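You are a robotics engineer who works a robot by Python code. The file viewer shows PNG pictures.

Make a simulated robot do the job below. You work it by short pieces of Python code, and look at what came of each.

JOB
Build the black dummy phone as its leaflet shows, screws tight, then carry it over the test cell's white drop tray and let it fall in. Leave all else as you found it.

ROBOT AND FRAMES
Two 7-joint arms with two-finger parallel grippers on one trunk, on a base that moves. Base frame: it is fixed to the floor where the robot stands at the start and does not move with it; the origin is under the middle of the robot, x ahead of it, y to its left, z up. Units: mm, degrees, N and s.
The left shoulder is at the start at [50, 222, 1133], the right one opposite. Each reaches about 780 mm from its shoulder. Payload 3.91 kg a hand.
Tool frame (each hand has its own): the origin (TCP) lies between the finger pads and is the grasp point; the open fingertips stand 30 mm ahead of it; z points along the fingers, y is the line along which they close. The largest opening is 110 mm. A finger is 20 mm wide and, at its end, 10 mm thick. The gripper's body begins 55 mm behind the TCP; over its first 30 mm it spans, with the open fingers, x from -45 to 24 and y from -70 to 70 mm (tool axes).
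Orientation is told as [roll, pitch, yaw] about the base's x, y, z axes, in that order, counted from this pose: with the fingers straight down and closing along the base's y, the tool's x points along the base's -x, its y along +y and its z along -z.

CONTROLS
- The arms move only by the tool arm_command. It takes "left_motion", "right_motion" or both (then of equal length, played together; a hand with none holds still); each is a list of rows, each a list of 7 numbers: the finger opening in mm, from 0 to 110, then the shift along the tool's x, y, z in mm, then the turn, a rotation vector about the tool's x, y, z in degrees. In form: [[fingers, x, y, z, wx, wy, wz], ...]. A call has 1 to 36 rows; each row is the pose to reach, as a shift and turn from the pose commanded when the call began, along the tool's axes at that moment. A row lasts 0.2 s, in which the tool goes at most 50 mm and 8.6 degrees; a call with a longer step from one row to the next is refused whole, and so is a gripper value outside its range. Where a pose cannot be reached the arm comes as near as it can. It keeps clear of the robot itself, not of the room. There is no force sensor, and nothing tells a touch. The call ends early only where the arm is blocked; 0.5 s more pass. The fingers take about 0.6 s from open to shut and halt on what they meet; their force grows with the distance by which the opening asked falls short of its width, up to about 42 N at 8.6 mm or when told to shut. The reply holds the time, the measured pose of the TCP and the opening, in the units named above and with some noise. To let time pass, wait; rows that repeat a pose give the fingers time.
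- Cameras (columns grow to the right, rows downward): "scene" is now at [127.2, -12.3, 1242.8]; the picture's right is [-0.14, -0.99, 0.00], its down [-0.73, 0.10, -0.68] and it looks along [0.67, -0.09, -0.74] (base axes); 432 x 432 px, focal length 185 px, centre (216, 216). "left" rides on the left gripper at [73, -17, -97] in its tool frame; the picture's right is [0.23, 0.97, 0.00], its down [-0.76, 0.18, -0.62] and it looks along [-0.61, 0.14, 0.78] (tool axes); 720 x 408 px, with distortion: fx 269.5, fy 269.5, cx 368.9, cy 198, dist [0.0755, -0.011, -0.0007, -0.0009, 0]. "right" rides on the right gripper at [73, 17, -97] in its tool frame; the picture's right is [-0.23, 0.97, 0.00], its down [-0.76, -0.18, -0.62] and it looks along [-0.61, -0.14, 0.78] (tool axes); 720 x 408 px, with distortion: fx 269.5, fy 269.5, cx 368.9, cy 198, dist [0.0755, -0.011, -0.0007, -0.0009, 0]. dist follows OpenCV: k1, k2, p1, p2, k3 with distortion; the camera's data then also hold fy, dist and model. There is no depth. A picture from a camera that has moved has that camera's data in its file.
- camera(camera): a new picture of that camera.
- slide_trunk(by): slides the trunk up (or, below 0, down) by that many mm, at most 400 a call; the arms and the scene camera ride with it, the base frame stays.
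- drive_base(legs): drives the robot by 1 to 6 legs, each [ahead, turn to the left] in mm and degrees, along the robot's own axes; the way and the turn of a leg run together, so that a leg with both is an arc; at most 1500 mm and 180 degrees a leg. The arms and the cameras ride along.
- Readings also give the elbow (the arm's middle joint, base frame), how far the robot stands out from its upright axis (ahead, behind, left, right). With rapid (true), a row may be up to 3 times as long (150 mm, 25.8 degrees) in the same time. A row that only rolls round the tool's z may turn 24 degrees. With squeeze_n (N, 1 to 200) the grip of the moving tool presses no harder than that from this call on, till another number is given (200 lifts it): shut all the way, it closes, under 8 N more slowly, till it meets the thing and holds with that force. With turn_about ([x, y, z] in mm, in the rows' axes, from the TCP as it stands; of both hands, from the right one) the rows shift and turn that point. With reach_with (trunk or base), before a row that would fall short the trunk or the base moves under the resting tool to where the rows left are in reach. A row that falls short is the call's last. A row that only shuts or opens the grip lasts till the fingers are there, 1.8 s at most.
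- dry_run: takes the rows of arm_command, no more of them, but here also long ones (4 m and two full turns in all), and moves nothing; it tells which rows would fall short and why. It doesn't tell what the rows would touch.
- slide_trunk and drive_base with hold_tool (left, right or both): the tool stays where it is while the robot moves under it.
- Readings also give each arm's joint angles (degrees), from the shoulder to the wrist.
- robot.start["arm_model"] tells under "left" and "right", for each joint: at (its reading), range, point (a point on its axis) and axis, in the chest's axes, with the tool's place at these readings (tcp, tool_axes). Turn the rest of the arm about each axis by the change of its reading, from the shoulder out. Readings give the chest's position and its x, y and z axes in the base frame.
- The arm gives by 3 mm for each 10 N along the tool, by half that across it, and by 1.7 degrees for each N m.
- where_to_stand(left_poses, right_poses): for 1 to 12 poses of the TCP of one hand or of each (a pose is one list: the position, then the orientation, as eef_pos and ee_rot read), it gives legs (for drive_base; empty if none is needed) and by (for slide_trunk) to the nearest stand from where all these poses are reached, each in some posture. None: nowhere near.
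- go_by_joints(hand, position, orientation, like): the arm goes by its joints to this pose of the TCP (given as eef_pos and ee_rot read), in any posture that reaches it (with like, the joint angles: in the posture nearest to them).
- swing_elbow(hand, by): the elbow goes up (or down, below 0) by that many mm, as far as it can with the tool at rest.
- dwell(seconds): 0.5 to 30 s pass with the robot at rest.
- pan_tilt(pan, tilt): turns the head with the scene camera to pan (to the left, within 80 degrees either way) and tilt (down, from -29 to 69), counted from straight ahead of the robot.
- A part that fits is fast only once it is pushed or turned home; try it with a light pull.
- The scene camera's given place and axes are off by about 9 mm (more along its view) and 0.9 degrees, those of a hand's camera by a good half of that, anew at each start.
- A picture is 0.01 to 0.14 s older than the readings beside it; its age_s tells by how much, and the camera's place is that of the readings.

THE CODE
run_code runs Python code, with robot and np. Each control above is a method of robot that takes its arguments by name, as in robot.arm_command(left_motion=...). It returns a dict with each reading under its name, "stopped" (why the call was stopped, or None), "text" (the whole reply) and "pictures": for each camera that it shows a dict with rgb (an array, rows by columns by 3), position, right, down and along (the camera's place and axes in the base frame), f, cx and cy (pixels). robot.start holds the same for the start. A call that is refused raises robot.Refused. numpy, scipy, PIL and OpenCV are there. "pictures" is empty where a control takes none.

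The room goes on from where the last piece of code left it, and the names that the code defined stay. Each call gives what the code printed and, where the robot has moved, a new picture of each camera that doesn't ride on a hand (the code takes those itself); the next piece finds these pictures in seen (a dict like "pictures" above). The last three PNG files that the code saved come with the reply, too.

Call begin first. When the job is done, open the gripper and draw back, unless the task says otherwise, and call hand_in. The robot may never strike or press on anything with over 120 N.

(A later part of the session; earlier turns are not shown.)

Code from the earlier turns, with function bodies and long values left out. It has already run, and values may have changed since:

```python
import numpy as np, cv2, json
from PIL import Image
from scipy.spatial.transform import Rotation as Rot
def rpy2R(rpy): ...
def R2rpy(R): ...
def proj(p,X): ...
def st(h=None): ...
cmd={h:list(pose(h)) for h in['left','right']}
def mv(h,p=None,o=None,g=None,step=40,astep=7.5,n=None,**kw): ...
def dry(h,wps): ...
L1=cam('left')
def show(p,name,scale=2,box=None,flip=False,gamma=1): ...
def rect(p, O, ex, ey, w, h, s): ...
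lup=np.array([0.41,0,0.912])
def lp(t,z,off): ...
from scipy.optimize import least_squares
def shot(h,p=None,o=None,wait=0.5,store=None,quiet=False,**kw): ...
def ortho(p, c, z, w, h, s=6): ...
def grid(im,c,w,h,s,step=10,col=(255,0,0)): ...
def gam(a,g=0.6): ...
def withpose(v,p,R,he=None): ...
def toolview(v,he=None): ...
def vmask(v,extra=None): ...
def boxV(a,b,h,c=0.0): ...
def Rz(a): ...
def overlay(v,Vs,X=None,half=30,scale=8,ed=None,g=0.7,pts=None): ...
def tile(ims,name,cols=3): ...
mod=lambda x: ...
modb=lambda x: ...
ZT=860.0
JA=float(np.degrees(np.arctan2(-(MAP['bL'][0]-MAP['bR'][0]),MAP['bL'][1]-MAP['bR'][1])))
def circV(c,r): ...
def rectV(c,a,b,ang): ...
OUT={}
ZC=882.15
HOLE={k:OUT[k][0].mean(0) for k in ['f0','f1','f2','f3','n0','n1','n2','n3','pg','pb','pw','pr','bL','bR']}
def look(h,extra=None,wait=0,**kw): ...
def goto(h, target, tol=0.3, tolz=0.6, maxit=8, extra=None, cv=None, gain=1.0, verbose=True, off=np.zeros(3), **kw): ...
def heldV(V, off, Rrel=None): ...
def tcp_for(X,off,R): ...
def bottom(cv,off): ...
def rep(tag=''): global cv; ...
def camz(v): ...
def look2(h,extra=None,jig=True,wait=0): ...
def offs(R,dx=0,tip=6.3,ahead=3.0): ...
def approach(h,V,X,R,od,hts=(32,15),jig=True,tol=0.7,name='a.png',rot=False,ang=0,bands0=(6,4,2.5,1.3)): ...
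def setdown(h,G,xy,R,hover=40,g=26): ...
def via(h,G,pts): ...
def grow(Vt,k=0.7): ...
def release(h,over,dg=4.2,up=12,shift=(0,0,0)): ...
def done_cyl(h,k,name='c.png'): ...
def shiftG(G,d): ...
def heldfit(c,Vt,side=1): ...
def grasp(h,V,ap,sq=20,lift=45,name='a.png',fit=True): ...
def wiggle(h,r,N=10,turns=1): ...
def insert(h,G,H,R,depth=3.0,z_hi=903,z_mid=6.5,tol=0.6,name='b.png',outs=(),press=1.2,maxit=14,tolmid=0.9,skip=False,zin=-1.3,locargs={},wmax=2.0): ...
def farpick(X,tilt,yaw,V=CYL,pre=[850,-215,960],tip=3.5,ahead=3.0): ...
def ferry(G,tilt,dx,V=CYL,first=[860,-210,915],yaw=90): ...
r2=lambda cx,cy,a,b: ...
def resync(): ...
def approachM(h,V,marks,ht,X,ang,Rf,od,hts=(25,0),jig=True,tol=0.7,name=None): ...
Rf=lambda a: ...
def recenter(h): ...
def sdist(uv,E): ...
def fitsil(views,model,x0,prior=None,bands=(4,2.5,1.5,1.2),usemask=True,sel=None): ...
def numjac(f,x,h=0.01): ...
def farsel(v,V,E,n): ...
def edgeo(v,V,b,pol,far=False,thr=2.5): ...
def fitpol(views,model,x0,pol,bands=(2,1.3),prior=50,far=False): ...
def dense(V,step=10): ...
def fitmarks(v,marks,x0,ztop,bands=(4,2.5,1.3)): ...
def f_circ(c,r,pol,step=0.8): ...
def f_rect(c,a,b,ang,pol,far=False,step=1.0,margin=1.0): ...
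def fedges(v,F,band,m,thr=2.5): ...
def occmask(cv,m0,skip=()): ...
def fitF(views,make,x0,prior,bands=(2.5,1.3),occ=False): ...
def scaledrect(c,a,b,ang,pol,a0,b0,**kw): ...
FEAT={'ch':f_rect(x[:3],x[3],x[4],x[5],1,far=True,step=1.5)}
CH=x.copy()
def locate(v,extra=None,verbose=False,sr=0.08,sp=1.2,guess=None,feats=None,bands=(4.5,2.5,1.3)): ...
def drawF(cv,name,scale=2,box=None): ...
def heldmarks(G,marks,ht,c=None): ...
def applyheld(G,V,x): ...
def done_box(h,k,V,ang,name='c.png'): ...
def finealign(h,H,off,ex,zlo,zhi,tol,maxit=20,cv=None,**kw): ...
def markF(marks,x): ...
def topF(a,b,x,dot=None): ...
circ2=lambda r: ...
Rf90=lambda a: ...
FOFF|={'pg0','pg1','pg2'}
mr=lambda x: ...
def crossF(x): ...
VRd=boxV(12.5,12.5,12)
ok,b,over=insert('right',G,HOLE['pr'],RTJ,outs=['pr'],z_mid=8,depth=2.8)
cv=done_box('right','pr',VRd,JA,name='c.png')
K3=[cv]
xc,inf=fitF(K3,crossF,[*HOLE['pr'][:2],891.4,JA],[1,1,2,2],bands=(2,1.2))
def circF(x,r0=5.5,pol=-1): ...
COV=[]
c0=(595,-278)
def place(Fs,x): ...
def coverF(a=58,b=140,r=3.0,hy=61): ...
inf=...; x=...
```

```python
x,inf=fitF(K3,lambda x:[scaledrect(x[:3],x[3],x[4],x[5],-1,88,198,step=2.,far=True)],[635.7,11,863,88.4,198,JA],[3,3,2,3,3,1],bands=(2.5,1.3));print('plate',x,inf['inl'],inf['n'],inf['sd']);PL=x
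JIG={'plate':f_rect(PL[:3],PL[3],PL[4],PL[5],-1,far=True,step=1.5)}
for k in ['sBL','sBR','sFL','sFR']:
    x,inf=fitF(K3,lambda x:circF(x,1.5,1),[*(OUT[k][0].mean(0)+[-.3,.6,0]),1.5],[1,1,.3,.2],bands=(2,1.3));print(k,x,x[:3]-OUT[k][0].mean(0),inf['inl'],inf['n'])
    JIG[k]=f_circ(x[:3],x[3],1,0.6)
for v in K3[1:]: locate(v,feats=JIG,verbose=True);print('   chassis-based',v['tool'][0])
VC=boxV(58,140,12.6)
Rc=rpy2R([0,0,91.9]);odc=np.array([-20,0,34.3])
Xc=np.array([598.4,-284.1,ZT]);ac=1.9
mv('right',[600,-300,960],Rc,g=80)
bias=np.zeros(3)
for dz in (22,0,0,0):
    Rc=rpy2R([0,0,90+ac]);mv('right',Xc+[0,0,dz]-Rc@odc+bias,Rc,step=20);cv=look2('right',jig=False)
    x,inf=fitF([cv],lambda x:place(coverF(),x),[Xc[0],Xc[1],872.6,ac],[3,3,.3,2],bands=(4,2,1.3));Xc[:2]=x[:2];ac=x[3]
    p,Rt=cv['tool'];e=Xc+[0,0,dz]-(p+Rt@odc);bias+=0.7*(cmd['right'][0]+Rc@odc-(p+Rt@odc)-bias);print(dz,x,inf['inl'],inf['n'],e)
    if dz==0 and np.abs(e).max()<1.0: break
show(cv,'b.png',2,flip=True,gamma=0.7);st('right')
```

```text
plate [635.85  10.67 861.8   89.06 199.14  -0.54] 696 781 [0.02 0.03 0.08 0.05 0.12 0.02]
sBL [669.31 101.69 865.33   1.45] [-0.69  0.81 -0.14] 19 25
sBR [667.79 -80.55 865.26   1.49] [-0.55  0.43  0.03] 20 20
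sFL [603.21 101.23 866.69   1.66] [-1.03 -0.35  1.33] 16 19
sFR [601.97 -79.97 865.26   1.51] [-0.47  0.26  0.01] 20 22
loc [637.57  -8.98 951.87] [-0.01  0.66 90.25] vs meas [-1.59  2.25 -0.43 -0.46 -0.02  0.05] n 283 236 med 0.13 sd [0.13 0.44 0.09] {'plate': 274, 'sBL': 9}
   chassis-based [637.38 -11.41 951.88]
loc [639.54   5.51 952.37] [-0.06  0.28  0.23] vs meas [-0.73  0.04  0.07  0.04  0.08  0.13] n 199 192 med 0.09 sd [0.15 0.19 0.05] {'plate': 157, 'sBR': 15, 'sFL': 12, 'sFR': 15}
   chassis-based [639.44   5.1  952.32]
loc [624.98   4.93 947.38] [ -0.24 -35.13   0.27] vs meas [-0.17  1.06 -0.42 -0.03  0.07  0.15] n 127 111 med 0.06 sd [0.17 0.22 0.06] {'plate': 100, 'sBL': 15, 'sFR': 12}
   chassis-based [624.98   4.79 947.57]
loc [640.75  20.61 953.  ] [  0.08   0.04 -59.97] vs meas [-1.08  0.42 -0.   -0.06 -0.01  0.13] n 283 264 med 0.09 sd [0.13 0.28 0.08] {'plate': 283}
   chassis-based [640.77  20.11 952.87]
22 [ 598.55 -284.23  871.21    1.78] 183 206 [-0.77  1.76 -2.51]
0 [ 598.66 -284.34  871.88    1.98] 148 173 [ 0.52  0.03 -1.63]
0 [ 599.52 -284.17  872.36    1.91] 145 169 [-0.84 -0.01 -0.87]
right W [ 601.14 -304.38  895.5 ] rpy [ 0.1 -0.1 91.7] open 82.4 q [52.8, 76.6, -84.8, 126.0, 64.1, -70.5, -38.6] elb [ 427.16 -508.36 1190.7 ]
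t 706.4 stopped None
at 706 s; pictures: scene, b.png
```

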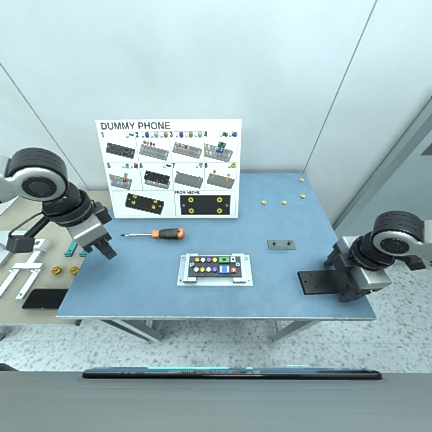

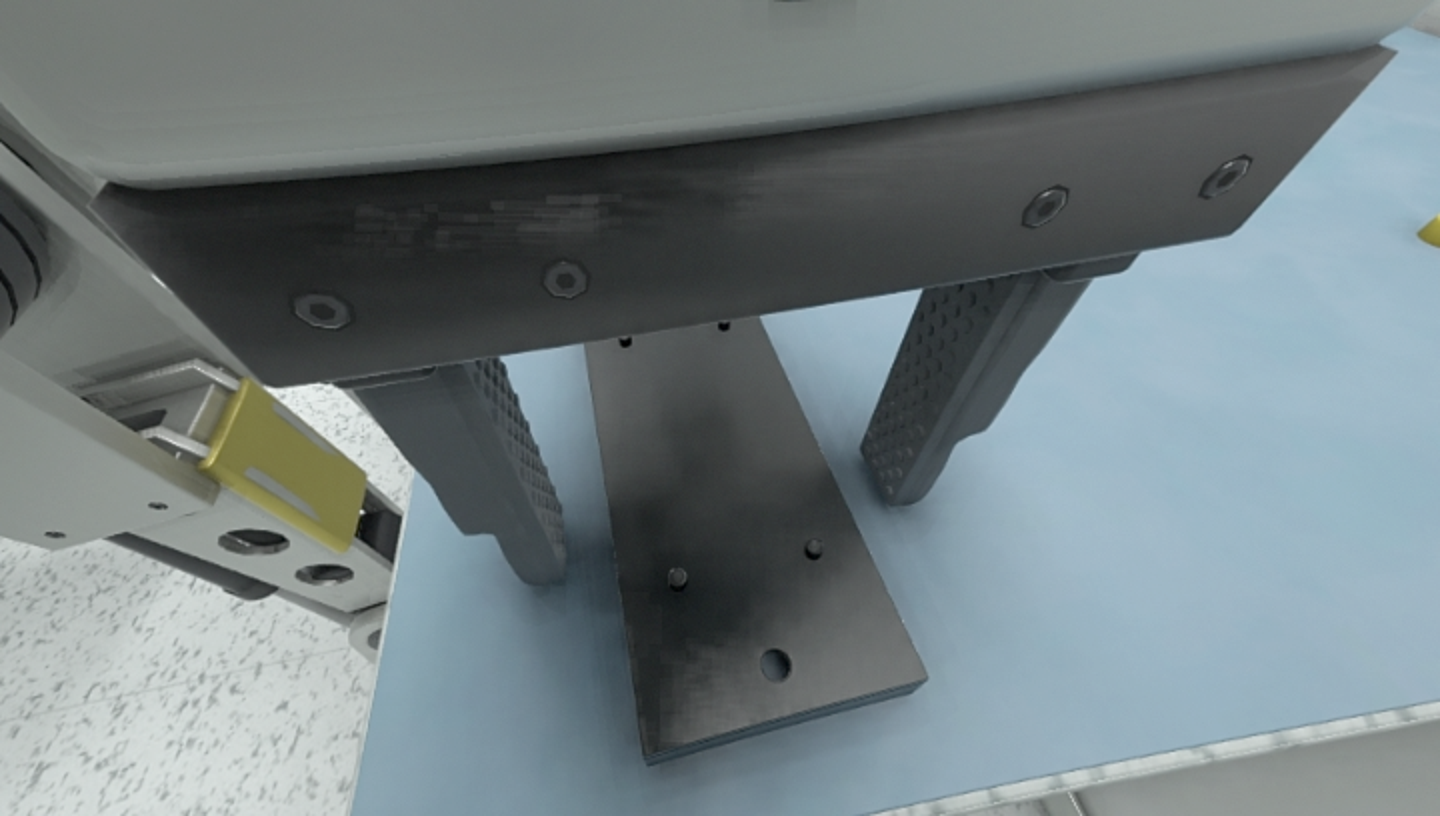

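```python
ap=dict(X=np.array([Xc[0],Xc[1],x[2]-12.6]),a=ac,cv=cv,ims=[overlay(cv,VC@Rz(ac).T+Xc,half=27,scale=10)])
G=grasp('right',VC,ap,sq=30,lift=50,fit=False,name=None)
def partview(G,c):
    tv=toolview(c);Rr=G['Rrel'];q=dict(tv);q['position']=Rr.T@(tv['position']-G['off'])
    for k in('right','down','along'): q[k]=Rr.T@tv[k]
    q['mask']=vmask(c);return q
def coverHeldF():
    Fs=coverF(r=2.9)
    F=f_rect([0,0,0],58,140,0,1,step=1.0);k=F['N'][:,1]<-0.9;Fs.append(dict(X=F['X'][k]-[0,0,12.6],N=F['N'][k],pol=1,far=False,small=False))
    return Fs
q=partview(G,G['c'])
x,inf=fitF([q],lambda x:place(coverHeldF(),x),[0,0,12.6,0,0,0],[2,2,1,1,.5,.3],bands=(3,2,1.3));print(x,inf['inl'],inf['n'],inf['sd'])
tile([overlay(q,[VC]+[circV([0,-61,12.6],3)],X=[0,-30,12],half=130,scale=4,ed=inf['ed'][0])],'a.png',1)
```

```text
off before closing [-20.01   0.83  35.42]
opening 57.6
[ 0.13 -0.3  13.43  0.16  0.12  1.26] 155 170 [0.03 0.04 0.26 0.04 0.12 0.46]
at 710 s; pictures: scene, a.png
```

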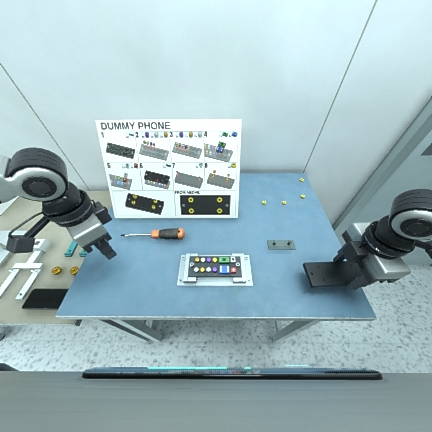

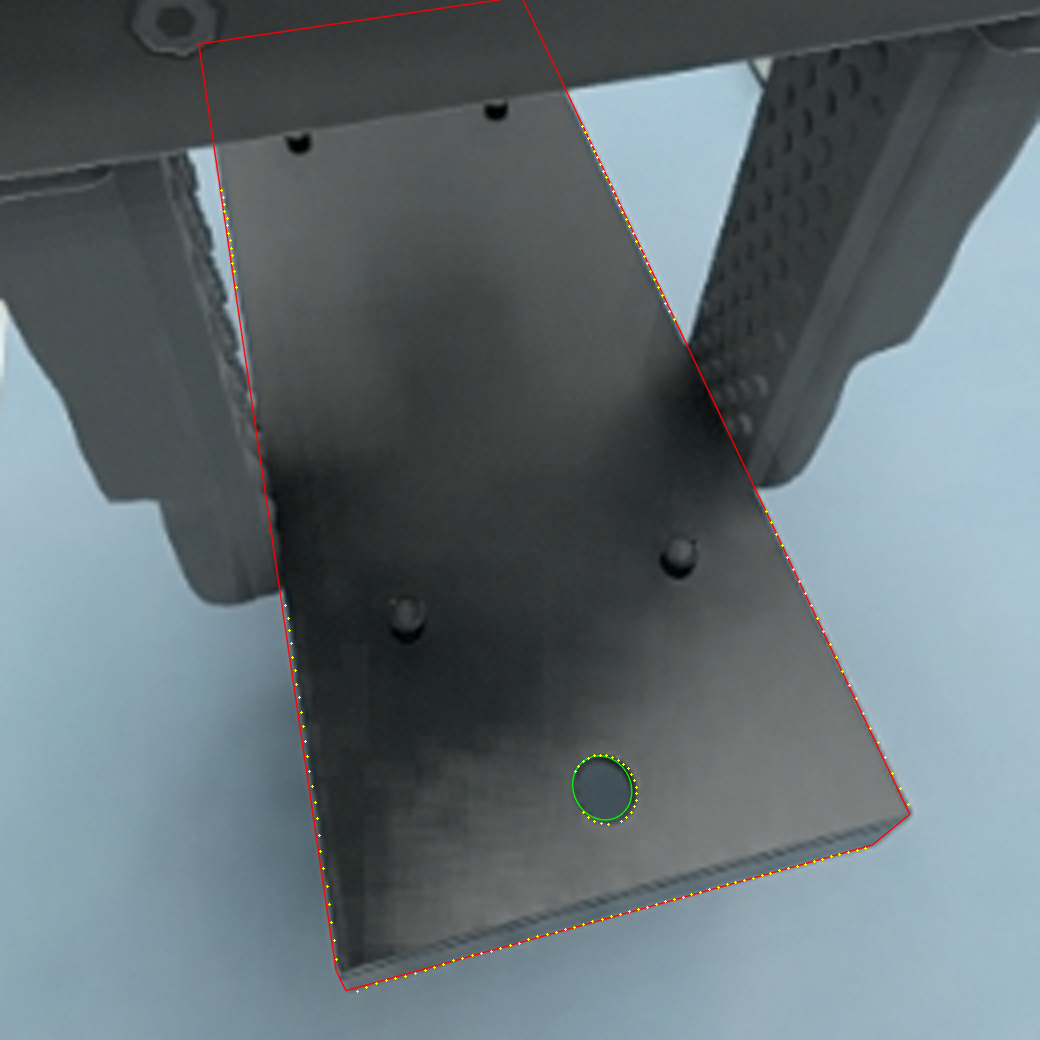

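```python
x,inf=fitF([q],lambda x:place(coverHeldF(),x),[0,0,12.6,0,0,0],[2,2,1,1,.3,.02],bands=(2,1.3));print(x,inf['inl'],inf['n'],inf['sd'])
G['off']=G['off']+G['Rrel']@[x[0],x[1],x[2]-12.6];G['Rrel']=G['Rrel']@Rz(x[3]);G['Vt']=VC@G['Rrel'].T+G['off'];print(G['off'])
Rcv=Rz(JA)@G['Rrel'].T;print(R2rpy(Rcv))
HC=np.array([CH[0],CH[1],ZC]);off=G['off'];ex=[grow(G['Vt'])]
via('right',G,[([610,-200,915],Rcv),([HC[0],HC[1],915],Rcv)])
ALL={**{k:F for k,F in FEAT.items() if k not in FOFF},**JIG}
cv=look('right',ex,feats=ALL,verbose=True);print(bottom(cv,off)-HC)
drawF(cv,'a.png',3,(200,130,560,408))
t=dry('left',[([600,165,950],[0,-35,-65])]);print(t)
assert 'every row' in t
mv('left',[600,165,950],[0,-35,-65],g=110);cl=look('left',feats=ALL,verbose=True,wait=0.5)
drawF(cl,'b.png',3,(200,130,560,408))
```

```text
[ 0.11 -0.22 12.82  0.1   0.01  0.  ] 144 175 [0.03 0.02 0.1  0.03 0.11 0.02]
[-19.8    0.09  35.19]
[ 0.1  -0.1  89.08]
loc [636.95 -11.82 953.77] [ 0.2   0.21 89.11] vs meas [-0.36  0.44 -2.03 -0.01 -0.   -0.09] n 105 99 med 0.10 sd [0.14 0.11 0.2 ] {'chR': 46, 'plate': 54, 'sBR': 5}
[ 0.7  -2.55 36.36]
every row is in reach
loc [598.11 163.05 956.17] [ -0.23 -34.82 -64.6 ] vs meas [-1.   -0.11 -0.23  0.06  0.05 -0.01] n 222 108 med 0.31 sd [0.32 0.32 0.38] {'ch': 26, 'bR': 17, 'bLo': 8, 'bRo': 27, 'pb0': 46, 'pb1': 46, 'plate': 30, 'sBL': 15, 'sFR': 7}
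at 715 s; pictures: scene, a.png, b.png
```

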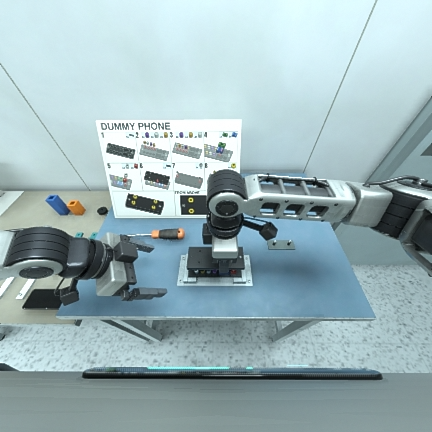

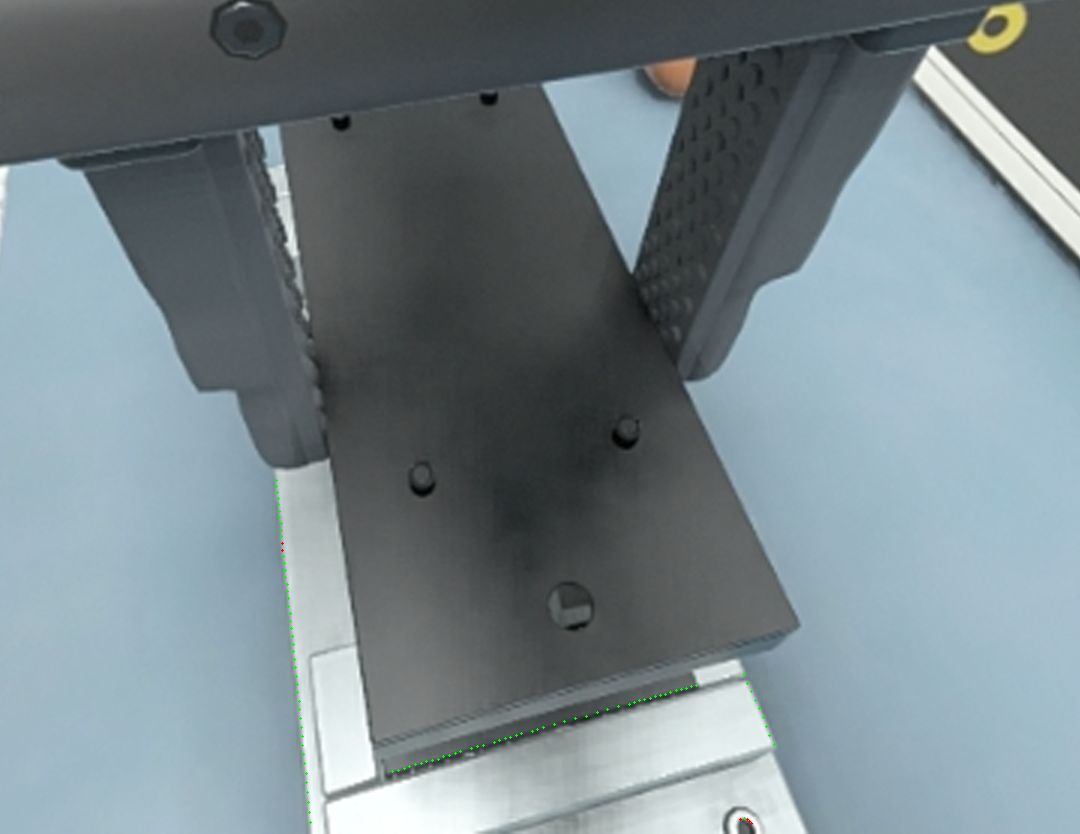

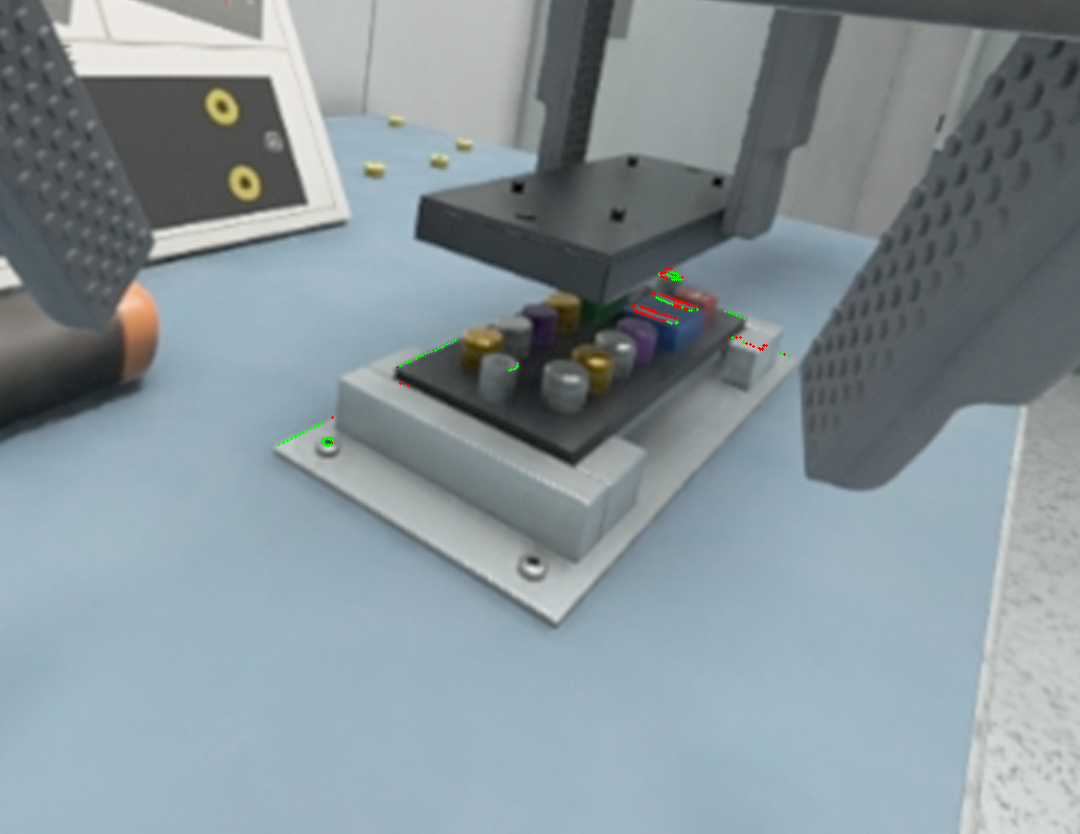

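```python
cv,e=goto('right',HC+[0,0,15],tol=0.7,tolz=1,extra=ex,off=off,cv=cv,maxit=5,feats=ALL)
print(R2rpy(cv['tool'][1]),cv['sd'])
def leftmon(name='b.png',box=(300,190,480,340),model=None):
    cl=shot('left',wait=0,quiet=True);cl['pose']=clfix['tool'];cl=withpose(cl,*clfix['tool'])
    a=cv2.resize(gam(cl['rgb'],.7),None,fx=7,fy=7,interpolation=cv2.INTER_CUBIC)
    for V,col in zip(model or [],[(255,0,0),(0,255,0),(0,255,255)]):
        Hh=(cv2.convexHull(proj(cl,V).astype(np.float32))[:,0,:]+.5)*7-.5;cv2.polylines(a,[np.round(Hh*16).astype(np.int32)],True,col,1,cv2.LINE_AA,4)
    Image.fromarray(a[::-1,::-1][box[1]*7:box[3]*7,box[0]*7:box[2]*7]).save(name);return cl
LFE={k:ALL[k] for k in ['ch','sBL','sFL','bLo']}
F=f_rect(PL[:3],PL[3],PL[4],PL[5],-1,step=1.5);k=(F['X'][:,1]>20)&((F['N'][:,1]>0.9)|(F['N'][:,0]<-0.9));LFE['pn']=dict(X=F['X'][k],N=F['N'][k],pol=-1,far=False,small=False)
F=f_rect(PL[:3],PL[3],PL[4],PL[5],-1,step=1.0);k=(F['X'][:,1]>92)&(F['N'][:,0]>0.9);LFE['pf']=dict(X=F['X'][k],N=F['N'][k],pol=-1,far=False,small=False)
F=f_rect(CH[:3]-[0,0,2.2],CH[3],CH[4],CH[5],1,step=1.0);k=(F['N'][:,1]>0.9)
clfix=locate(cl,feats=LFE,verbose=True)
p,Rt=cv['tool'];leftmon(model=[G['Vt']@Rt.T+p,rectV(CH[:3],CH[3],CH[4],JA)]);
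```

```text
it 0 e [ -0.7    2.55 -21.36] inl 99 105
  it 1 e [1.23 0.37 2.73] inl 46 48
  it 2 e [-0.27 -2.02 -3.12] inl 93 101
  it 3 e [-0.78  0.29  0.53] inl 56 57
  it 4 e [ 0.6  -0.08  4.69] inl 46 47
  it 5 e [-0.42  0.48 -2.95] inl 82 83
[ 0.19  0.21 89.17] [0.12 0.08 0.17]
loc [599.02 161.99 955.51] [ -0.31 -34.89 -64.7 ] vs meas [-0.09 -1.17 -0.89 -0.03  0.08 -0.16] n 185 176 med 0.08 sd [0.18 0.16 0.2 ] {'ch': 26, 'sBL': 15, 'bLo': 8, 'pn': 119, 'pf': 17}
at 718 s; pictures: scene, b.png
```

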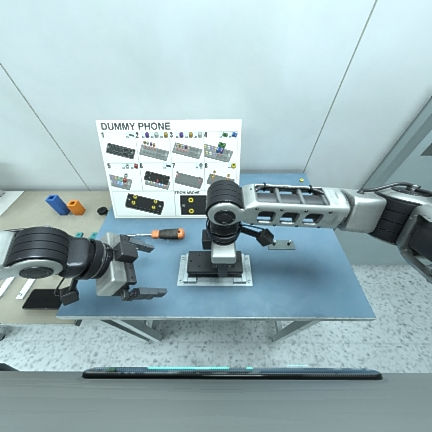

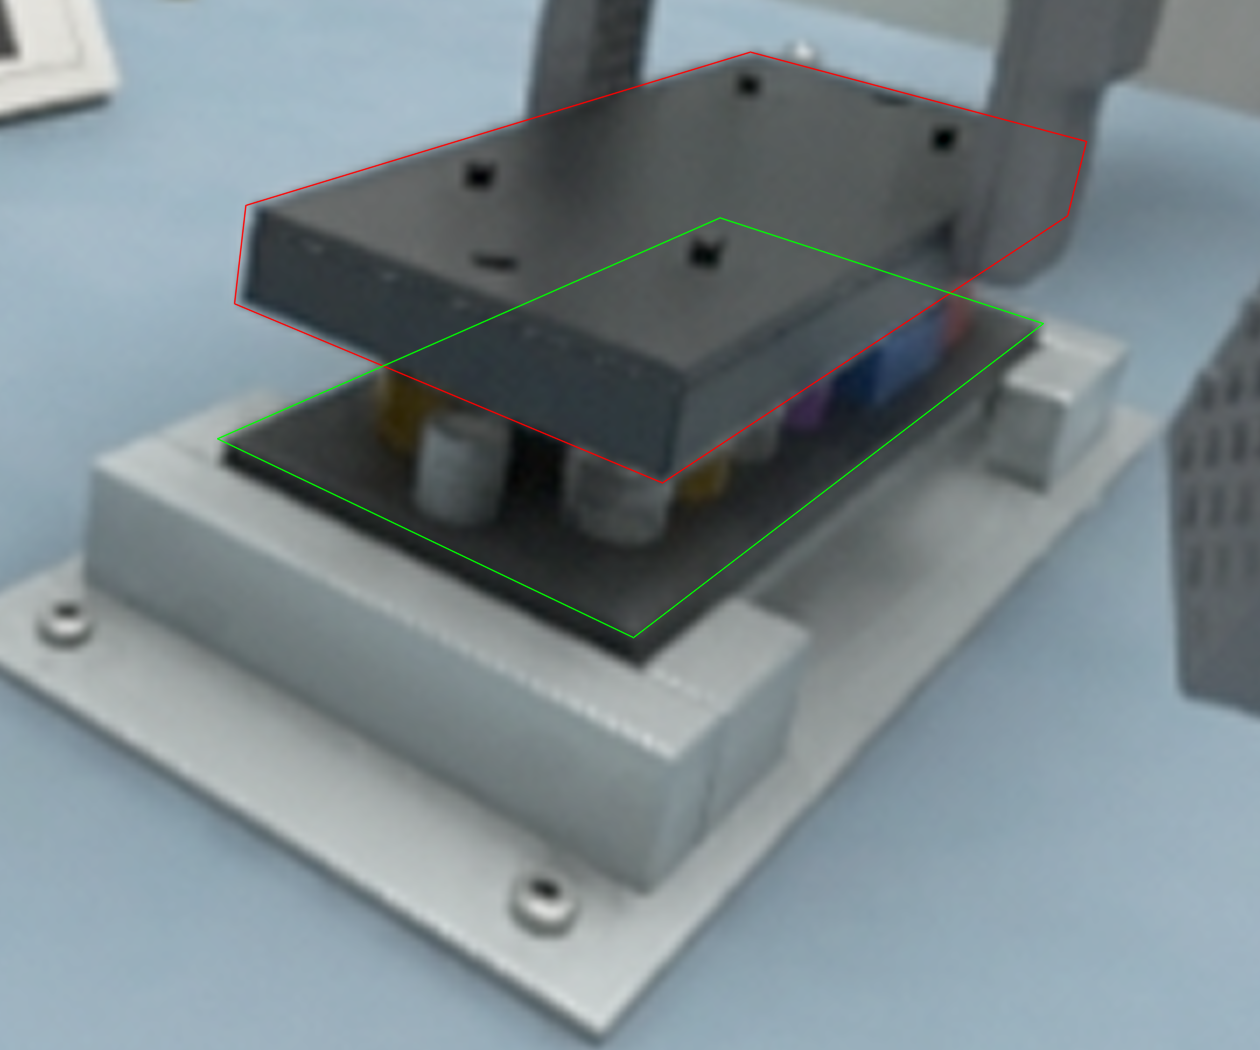

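```python
def seg(A,B,N,pol,step=1.0,margin=1.2):
    A,B=np.array(A,float),np.array(B,float);L=np.linalg.norm(B-A);t=(B-A)/L;s=np.arange(margin,L-margin+.01,step)
    return dict(X=A+s[:,None]*t,N=np.tile(np.array(N,float),(len(s),1)),T=np.tile(t,(len(s),1)),pol=pol,far=False,small=False)
# cover edges seen by the left camera, part frame (origin bottom centre)
CLF=[seg([29,70,12.6],[29,0,12.6],[0,0,1],1),seg([29,70,0],[29,70,12.6],[1,0,0],1,0.7),seg([29,70,12.6],[-29,70,12.6],[0,0,1],0),seg([-29,70,12.6],[-29,10,12.6],[0,0,1],0),seg([-29,70,0],[-29,70,12.6],[-1,0,0],0,0.7),seg([29,-70,12.6],[-20,-70,12.6],[0,0,1],1)]
F=f_rect(PL[:3],PL[3],PL[4],PL[5],-1,step=1.5);k=(F['N'][:,0]<-0.9);PN=dict(X=F['X'][k],N=F['N'][k],pol=-1,far=False,small=False)
RFE=[PN,ALL['chR'],ALL['sBR']]
def xf(F,R,p):
    F=dict(F);F['X']=F['X']@R.T+p;F['N']=F['N']@R.T
    if 'T' in F: F['T']=F['T']@R.T
    return F
def coverpose(draw=False,bands=(3,2,1.3),use=(0,1,5,4)):
    cr=shot('right',wait=0,quiet=True);cl=shot('left',wait=0,quiet=True);pc,Rc=camz(cr),cr['pose'][1]
    global clfix
    cl['pose']=clfix['tool'];cl=locate(cl,feats={k:LFE[k] for k in('pn','pf','sBL','sFL')},sp=0.15,sr=0.02,bands=(1.5,1.3))
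    mr_=cv2.erode(vmask(cr,ex),np.ones((3,3),np.uint8));ml=np.ones((408,720),np.uint8)
    x=np.zeros(6);TP=lambda x:(pc+x[:3],Rot.from_rotvec(np.radians(x[3:])).as_matrix()@Rc)
    for b in bands:
        p,R=TP(x);cvr=withpose(cr,p,R);er=[fedges(cvr,F,b,mr_) for F in RFE];Xr,Er,nr=[np.concatenate([e[i] for e in er]) for i in range(3)]
        Rw=R@G['Rrel'];pw=p+R@off;el=[fedges(cl,xf(CLF[i],Rw,pw),b,ml,thr=2) for i in use];Xl,El,nl=[np.concatenate([e[i] for e in el]) for i in range(3)];Xl=(Xl-pw)@Rw
        def f(x):
            p,R=TP(x);return np.r_[((Er-proj(withpose(cr,p,R),Xr))*nr).sum(1)/.3,((El-proj(cl,Xl@(R@G['Rrel']).T+p+R@off))*nl).sum(1)/.3,x[:3]/.8,x[3:]/.1]
        so=least_squares(f,x,loss='cauchy',jac=lambda d:numjac(f,d,.005));x=so.x
    p,R=TP(x);r=so.fun[:-6]*.3;b=p+R@off-HC;Rw=R@G['Rrel']
    print('cover',b,'ang',Rot.from_matrix(Rz(JA).T@Rw).as_rotvec(degrees=True),'vs meas',x[:3],'R',(abs(r[:len(Xr)])<.4).sum(),len(Xr),'L',(abs(r[len(Xr):])<.4).sum(),len(Xl),'cmd',cmd['right'][0]+cmd['right'][1]@off-HC)
    if draw:
        ims=[overlay(cl,[G['Vt']@R.T+p,rectV(CH[:3],CH[3],CH[4],JA)],X=[636,45,890],half=65,scale=6,ed=(El,)),overlay(withpose(cr,p,R),[G['Vt']@R.T+p,rectV(CH[:3],CH[3],CH[4],JA)],X=[636,-45,890],half=78,scale=5,ed=(Er,))];tile(ims,'a.png',2)
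    return b,cr,cl,(p,R)
b,cr,cl,tp=coverpose()
for i in range(3):
    d=np.array([0,0,14])-b
    if np.abs(d).max()<0.7: break
    mv('right',cmd['right'][0]+d*0.9);b,cr,cl,tp=coverpose()
b,cr,cl,tp=coverpose(draw=True)
```

```text
cover [-0.19 -0.46 17.93] ang [-0.48 -0.73  0.06] vs meas [-1.75  0.07  0.91] R 74 74 L 128 140 cmd [ 0.32  1.02 15.79]
cover [ 1.78 -1.68 14.64] ang [-0.44  0.08  0.03] vs meas [-0.34 -1.32  0.33] R 41 42 L 134 138 cmd [ 0.49  1.43 12.26]
cover [-1.72  2.72 14.77] ang [-0.53 -0.73  0.03] vs meas [-0.78  0.23  0.35] R 92 92 L 128 137 cmd [-1.11  2.94 11.68]
cover [ 1.05 -2.44 14.21] ang [-0.43  0.14 -0.01] vs meas [-0.01 -1.45  0.35] R 41 43 L 131 136 cmd [ 0.44  0.49 10.98]
cover [ 0.9  -1.81 14.34] ang [-0.42  0.06  0.13] vs meas [-0.16 -0.82  0.48] R 38 39 L 133 136 cmd [ 0.44  0.49 10.98]
at 719 s; pictures: scene, a.png
```

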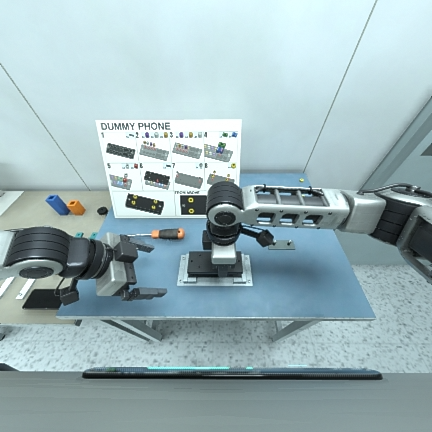

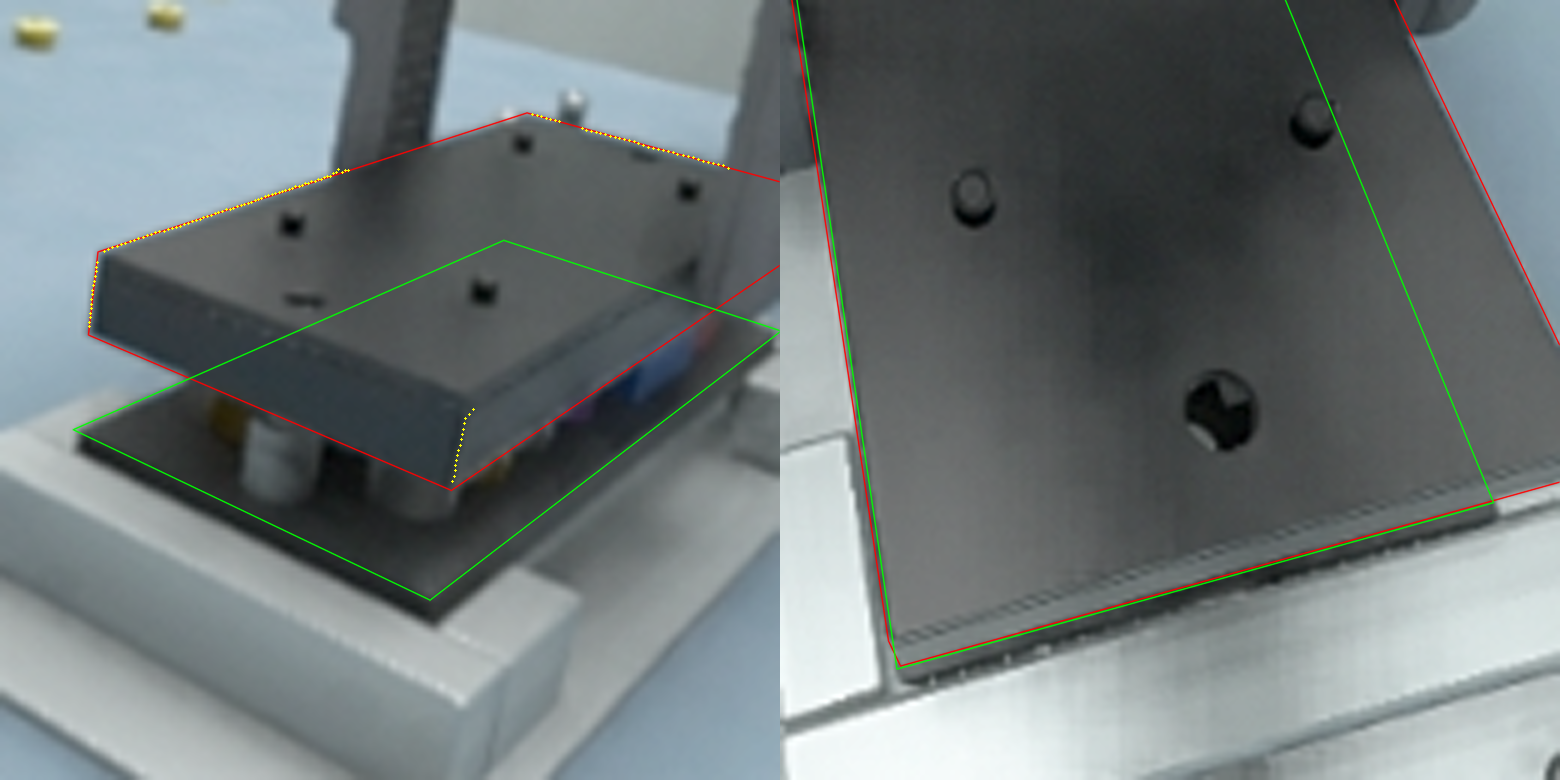

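```python
v=K3[1];print(v['position'],cr['position'])
Rj=Rz(JA);J=lambda a,b,z:np.array([CH[0],CH[1],0])+Rj@[a,b,0]+[0,0,z]
def jseg(a0,b0,a1,b1,z,N,pol): return seg(J(a0,b0,z),J(a1,b1,z),Rj@np.array(N,float),pol)
cands=dict(endin=(-27,-70.8,27,-70.8,880,[0,-1,0],1),endout=(-38,-81,38,-81,880,[0,-1,0],-1),nblk=(-30.5,-70,-30.5,-50,880,[-1,0,0],1),nblko=(-40,-70,-40,-50,880,[-1,0,0],-1),nblkf=(-39,-48,-31,-48,880,[0,1,0],-1))
NEWF={}
for k,(a0,b0,a1,b1,z,N,pol) in cands.items():
    F0=jseg(a0,b0,a1,b1,z,N,pol)
    try:
        x,inf=fitF([v],lambda x:[dict(F0,X=F0['X']+x[0]*F0['N'])],[0.],[2],bands=(3,2,1.3));print(k,x,inf['inl'],inf['n'],len(F0['X']))
        NEWF[k]=dict(F0,X=F0['X']+x[0]*F0['N'])
    except Exception as e_: print(k,e_)
a=overlay(v,[rectV(CH[:3],CH[3],CH[4],JA)],X=[630,-55,882],half=80,scale=7,pts=np.concatenate([F['X'][::4] for F in NEWF.values()]));Image.fromarray(a).save('a.png')
```

```text
[ 614.82  -79.07 1047.77] [ 618.3   -81.92 1029.3 ]
endin [0.55] 50 51 52
endout [0.14] 36 41 74
nblk [0.28] 18 18 18
nblko [-0.42] 18 18 18
nblkf [-1.09] 6 6 6
at 719 s; pictures: a.png
```

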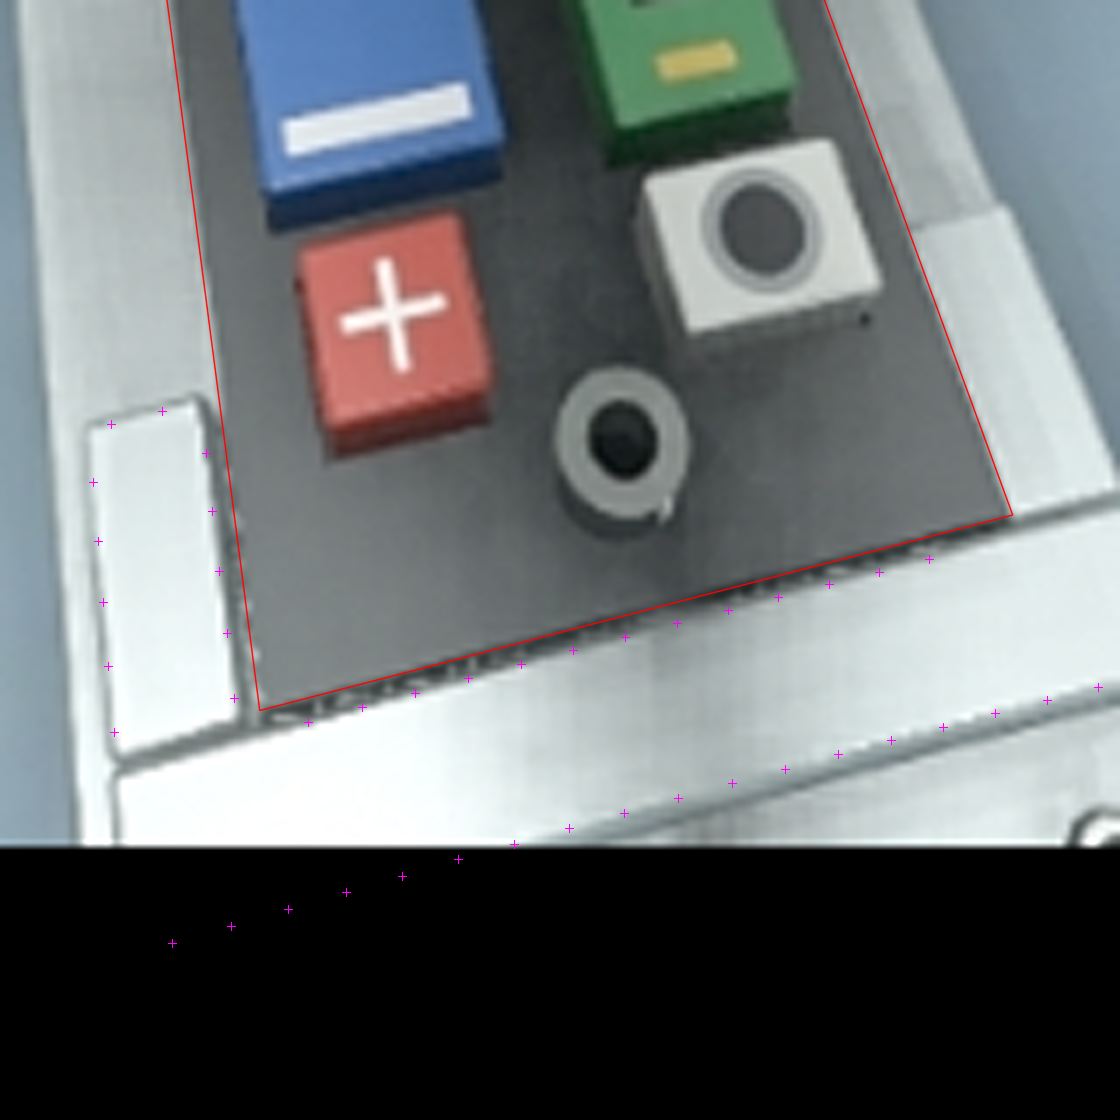

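```python
RFE=[PN,NEWF['endin'],NEWF['endout'],NEWF['nblk'],NEWF['nblko']]
ex=[grow(G['Vt'],0.1)]
b,cr,cl,tp=coverpose(bands=(4,2.5,1.3))
def rightonly(cr,z):
    mr_=cv2.erode(vmask(cr,ex),np.ones((3,3),np.uint8));pc,Rc=camz(cr),cr['pose'][1];x=np.zeros(3)
    TP=lambda x:(np.array([pc[0]+x[0],pc[1]+x[1],z]),Rz(x[2])@Rc)
    for bb in(4,2.5,1.3):
        er=[fedges(withpose(cr,*TP(x)),F,bb,mr_) for F in RFE];Xr,Er,nr=[np.concatenate([e[i] for e in er]) for i in range(3)]
        f=lambda x:np.r_[((Er-proj(withpose(cr,*TP(x)),Xr))*nr).sum(1)/.3,x/[1.5,1.5,.2]]
        so=least_squares(f,x,loss='cauchy' if bb<3 else 'soft_l1',jac=lambda d:numjac(f,d,.005));x=so.x
    p,R=TP(x);print('   right only',p+R@off-HC,'yaw',Rot.from_matrix(Rz(JA).T@R@G['Rrel']).as_rotvec(degrees=True),(abs(so.fun[:-3])<1.3).sum(),len(Xr),[len(e[0]) for e in er]);return p+R@off-HC,(p,R)
br,_=rightonly(cr,tp[0][2])
for zt in (14,8,4):
    for i in range(3):
        bb=np.r_[br[:2],b[2]];d=np.array([0,0,zt])-bb
        if np.abs(d).max()<0.6: break
        mv('right',cmd['right'][0]+d*(0.8 if np.abs(d).max()<2 else 1));b,cr,cl,tp=coverpose(bands=(4,2.5,1.3));br,_=rightonly(cr,tp[0][2])
b,cr,cl,tp=coverpose(draw=True,bands=(4,2.5,1.3))
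```

```text
cover [ 0.76 -0.85 14.44] ang [-0.46 -0.11  0.23] vs meas [-0.37  0.17  0.6 ] R 150 164 L 121 136 cmd [ 0.44  0.49 10.98]
   right only [ 1.05 -0.86 14.5 ] yaw [-0.3   0.1   0.03] 153 163 [38, 45, 44, 18, 18]
cover [ 0.21 -0.17 14.31] ang [-0.5  -0.24  0.16] vs meas [-1.12  0.34  1.  ] R 131 143 L 126 138 cmd [-0.41  1.18 10.63]
   right only [ 0.59 -0.19 14.38] yaw [-0.3   0.1  -0.03] 140 146 [39, 42, 43, 4, 18]
cover [-0.08 -0.1   7.76] ang [-0.57 -0.27  0.18] vs meas [-1.04  0.06  1.07] R 128 140 L 118 136 cmd [-1.    1.36  4.32]
   right only [ 0.28 -0.1   7.85] yaw [-0.3   0.1  -0.02] 139 145 [38, 38, 45, 6, 18]
cover [-1.   -0.13  3.89] ang [-0.59 -0.28  0.17] vs meas [-1.45  0.27  0.26] R 129 152 L 124 138 cmd [-1.27  1.46  0.56]
   right only [-0.63 -0.11  3.99] yaw [-0.3   0.1  -0.04] 144 151 [36, 52, 45, 0, 18]
cover [ 0.11 -0.24  3.59] ang [-0.61 -0.06  0.18] vs meas [-0.36  0.22 -0.43] R 143 170 L 113 140 cmd [-0.77  1.55  0.64]
   right only [ 0.37 -0.23  3.7 ] yaw [-0.3   0.1  -0.04] 154 169 [37, 52, 45, 17, 18]
cover [ 0.09 -0.24  3.59] ang [-0.6  -0.1   0.19] vs meas [-0.39  0.21 -0.43] R 137 168 L 114 139 cmd [-0.77  1.55  0.64]
at 722 s; pictures: scene, a.png
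```

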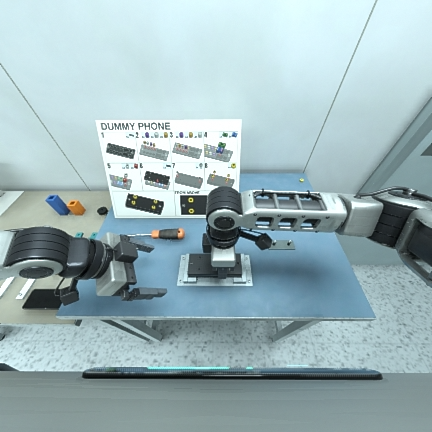

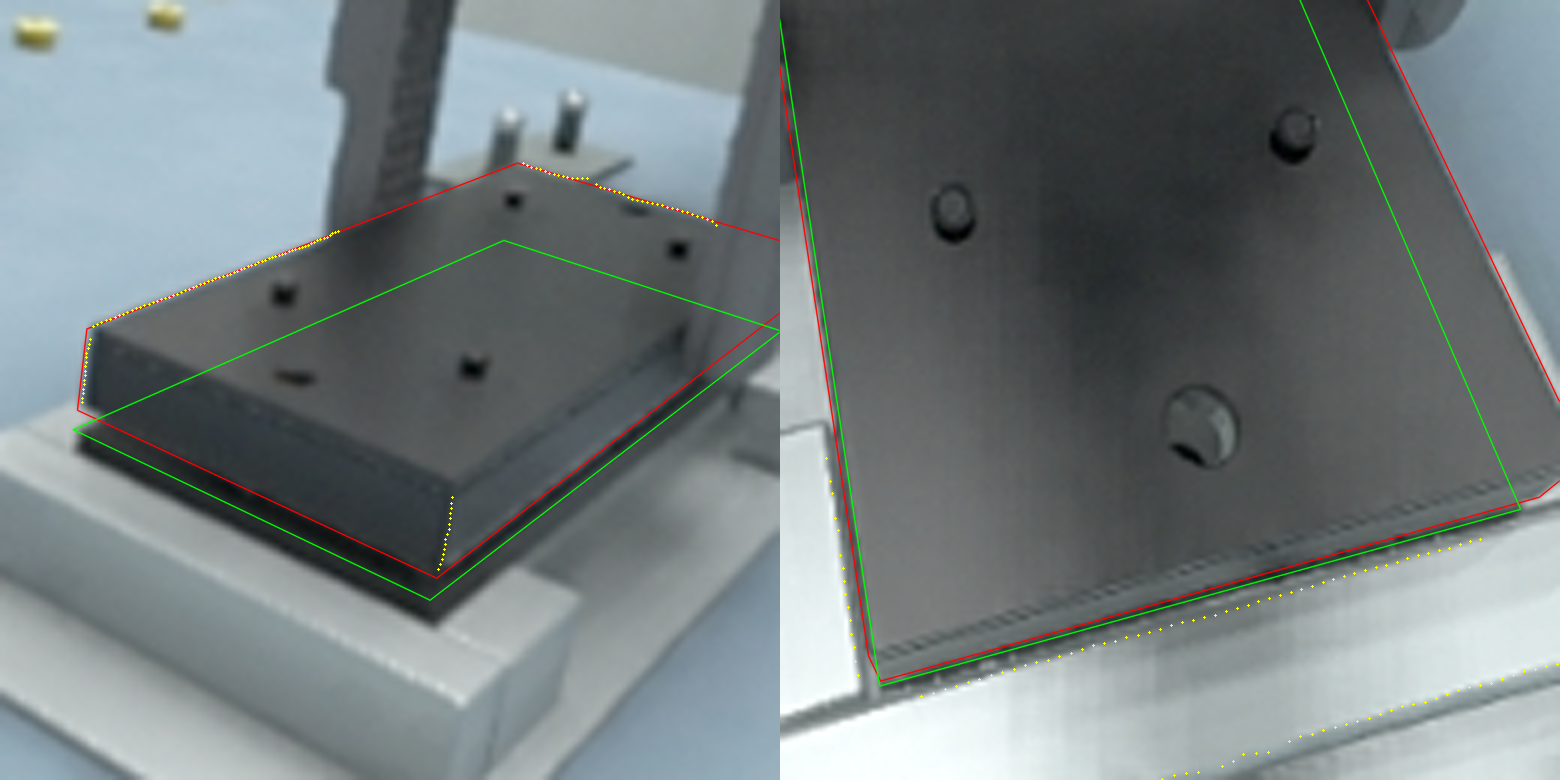

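```python
Rn=Rot.from_euler('x',0.35,degrees=True).as_matrix()@cmd['right'][1];pcov=cmd['right'][0]+cmd['right'][1]@off
mv('right',pcov-Rn@off,Rn)
for k in range(8):
    b,cr,cl,tp=coverpose(bands=(4,2.5,1.3));br,_=rightonly(cr,tp[0][2])
    over=b[2]-2.9-(cmd['right'][0]+cmd['right'][1]@off-HC)[2];print('over',over)
    if over>2.5: break
    lat=-(br[:2]+b[:2])/2*0.6 if over<0.8 else np.zeros(2)
    mv('right',cmd['right'][0]+[lat[0],lat[1],-1.2])
b,cr,cl,tp=coverpose(draw=True,bands=(4,2.5,1.3))
```

```text
cover [ 0.46 -0.24  3.78] ang [-0.11 -0.11  0.18] vs meas [-0.67 -0.15 -0.48] R 138 168 L 120 141 cmd [-0.77  1.55  0.64]
   right only [ 0.74 -0.23  3.88] yaw [ 0.2  -0.   -0.08] 155 170 [38, 52, 44, 18, 18]
over 0.23122249388118243
cover [-0.65 -0.17  1.73] ang [-0.04 -0.22  0.17] vs meas [-0.97  0.05  0.49] R 128 152 L 120 141 cmd [-1.13  1.69 -0.56]
   right only [-0.35 -0.14  1.81] yaw [ 0.2  -0.   -0.05] 137 153 [37, 52, 45, 1, 18]
over -0.6196215460589882
cover [-0.62  0.75  0.51] ang [-0.06 -0.15  0.17] vs meas [-0.52 -0.01  0.45] R 135 150 L 123 139 cmd [-0.83  1.78 -1.76]
   right only [-0.37  0.79  0.6 ] yaw [ 0.2  -0.   -0.03] 143 152 [36, 52, 44, 2, 18]
over -0.6380721653373711
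cover [0.19 0.07 0.3 ] ang [-0.09 -0.02  0.15] vs meas [-0.34  0.66  0.53] R 156 171 L 112 138 cmd [-0.53  1.32 -2.96]
   right only [0.39 0.1  0.4 ] yaw [ 0.2   0.1  -0.03] 160 171 [37, 52, 46, 18, 18]
over 0.35598299365026387
cover [ 0.09 -0.06  0.03] ang [-0.3  -0.03  0.18] vs meas [-0.54  0.07  0.16] R 150 172 L 116 139 cmd [-0.71  1.27 -4.16]
   right only [ 0.28 -0.02  0.17] yaw [ 0.1  -0.   -0.01] 155 172 [37, 52, 47, 18, 18]
over 1.2888717484026757
cover [ 0.09 -0.13  0.02] ang [-0.28 -0.04  0.18] vs meas [-0.46  0.03  0.18] R 149 172 L 117 138 cmd [-0.71  1.27 -5.36]
   right only [ 0.29 -0.09  0.15] yaw [ 0.1  -0.   -0.02] 154 172 [37, 52, 47, 18, 18]
over 2.4754166511992026
cover [ 0.11 -0.16 -0.04] ang [-0.29 -0.04  0.16] vs meas [-0.48  0.03  0.07] R 151 172 L 114 138 cmd [-0.71  1.27 -6.56]
   right only [ 0.29 -0.12  0.13] yaw [ 0.2  -0.   -0.02] 154 172 [37, 52, 47, 18, 18]
over 3.6174799812290304
cover [ 0.1  -0.16 -0.03] ang [-0.28 -0.06  0.17] vs meas [-0.5   0.02  0.08] R 152 173 L 118 139 cmd [-0.71  1.27 -6.56]
at 725 s; pictures: scene, a.png
```

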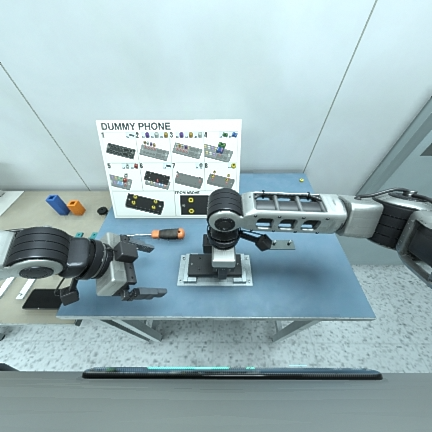

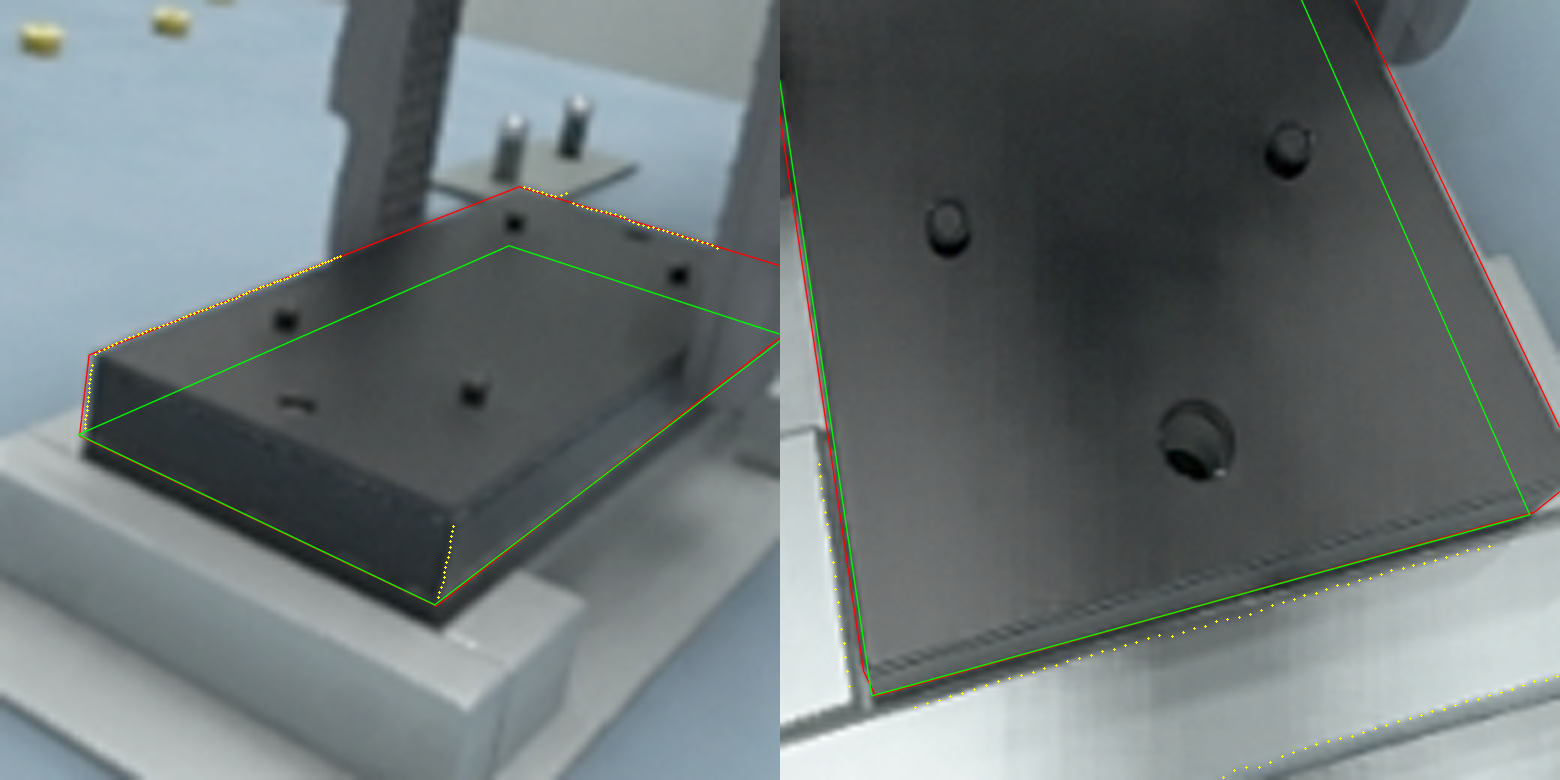

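```python
mv('right',cmd['right'][0]+[0,0,-5.5],step=2);b,cr,cl,tp=coverpose(bands=(4,2.5,1.3))
mv('right',cmd['right'][0]+[0,0,8.7],step=3);b,cr,cl,tp=coverpose(bands=(4,2.5,1.3))
mv('right',cmd['right'][0]+[0,0,2.4],step=1.2);b,cr,cl,tp=coverpose(draw=True,bands=(4,2.5,1.3));br,_=rightonly(cr,tp[0][2])
```

```text
cover [ 0.12 -0.13 -0.  ] ang [-0.34 -0.11  0.19] vs meas [-0.45  0.04  0.23] R 151 171 L 120 139 cmd [ -0.71   1.27 -12.06]
cover [ 0.09 -0.03  0.05] ang [-0.34 -0.03  0.19] vs meas [-0.52  0.    0.14] R 156 171 L 119 138 cmd [-0.71  1.27 -3.36]
cover [-0.02 -0.35  0.1 ] ang [-0.38  0.    0.18] vs meas [-0.46  0.05  0.05] R 148 169 L 117 139 cmd [-0.71  1.27 -0.96]
   right only [ 0.2  -0.31  0.3 ] yaw [ 0.2   0.1  -0.04] 159 171 [38, 52, 45, 18, 18]
at 727 s; pictures: scene, a.png
```

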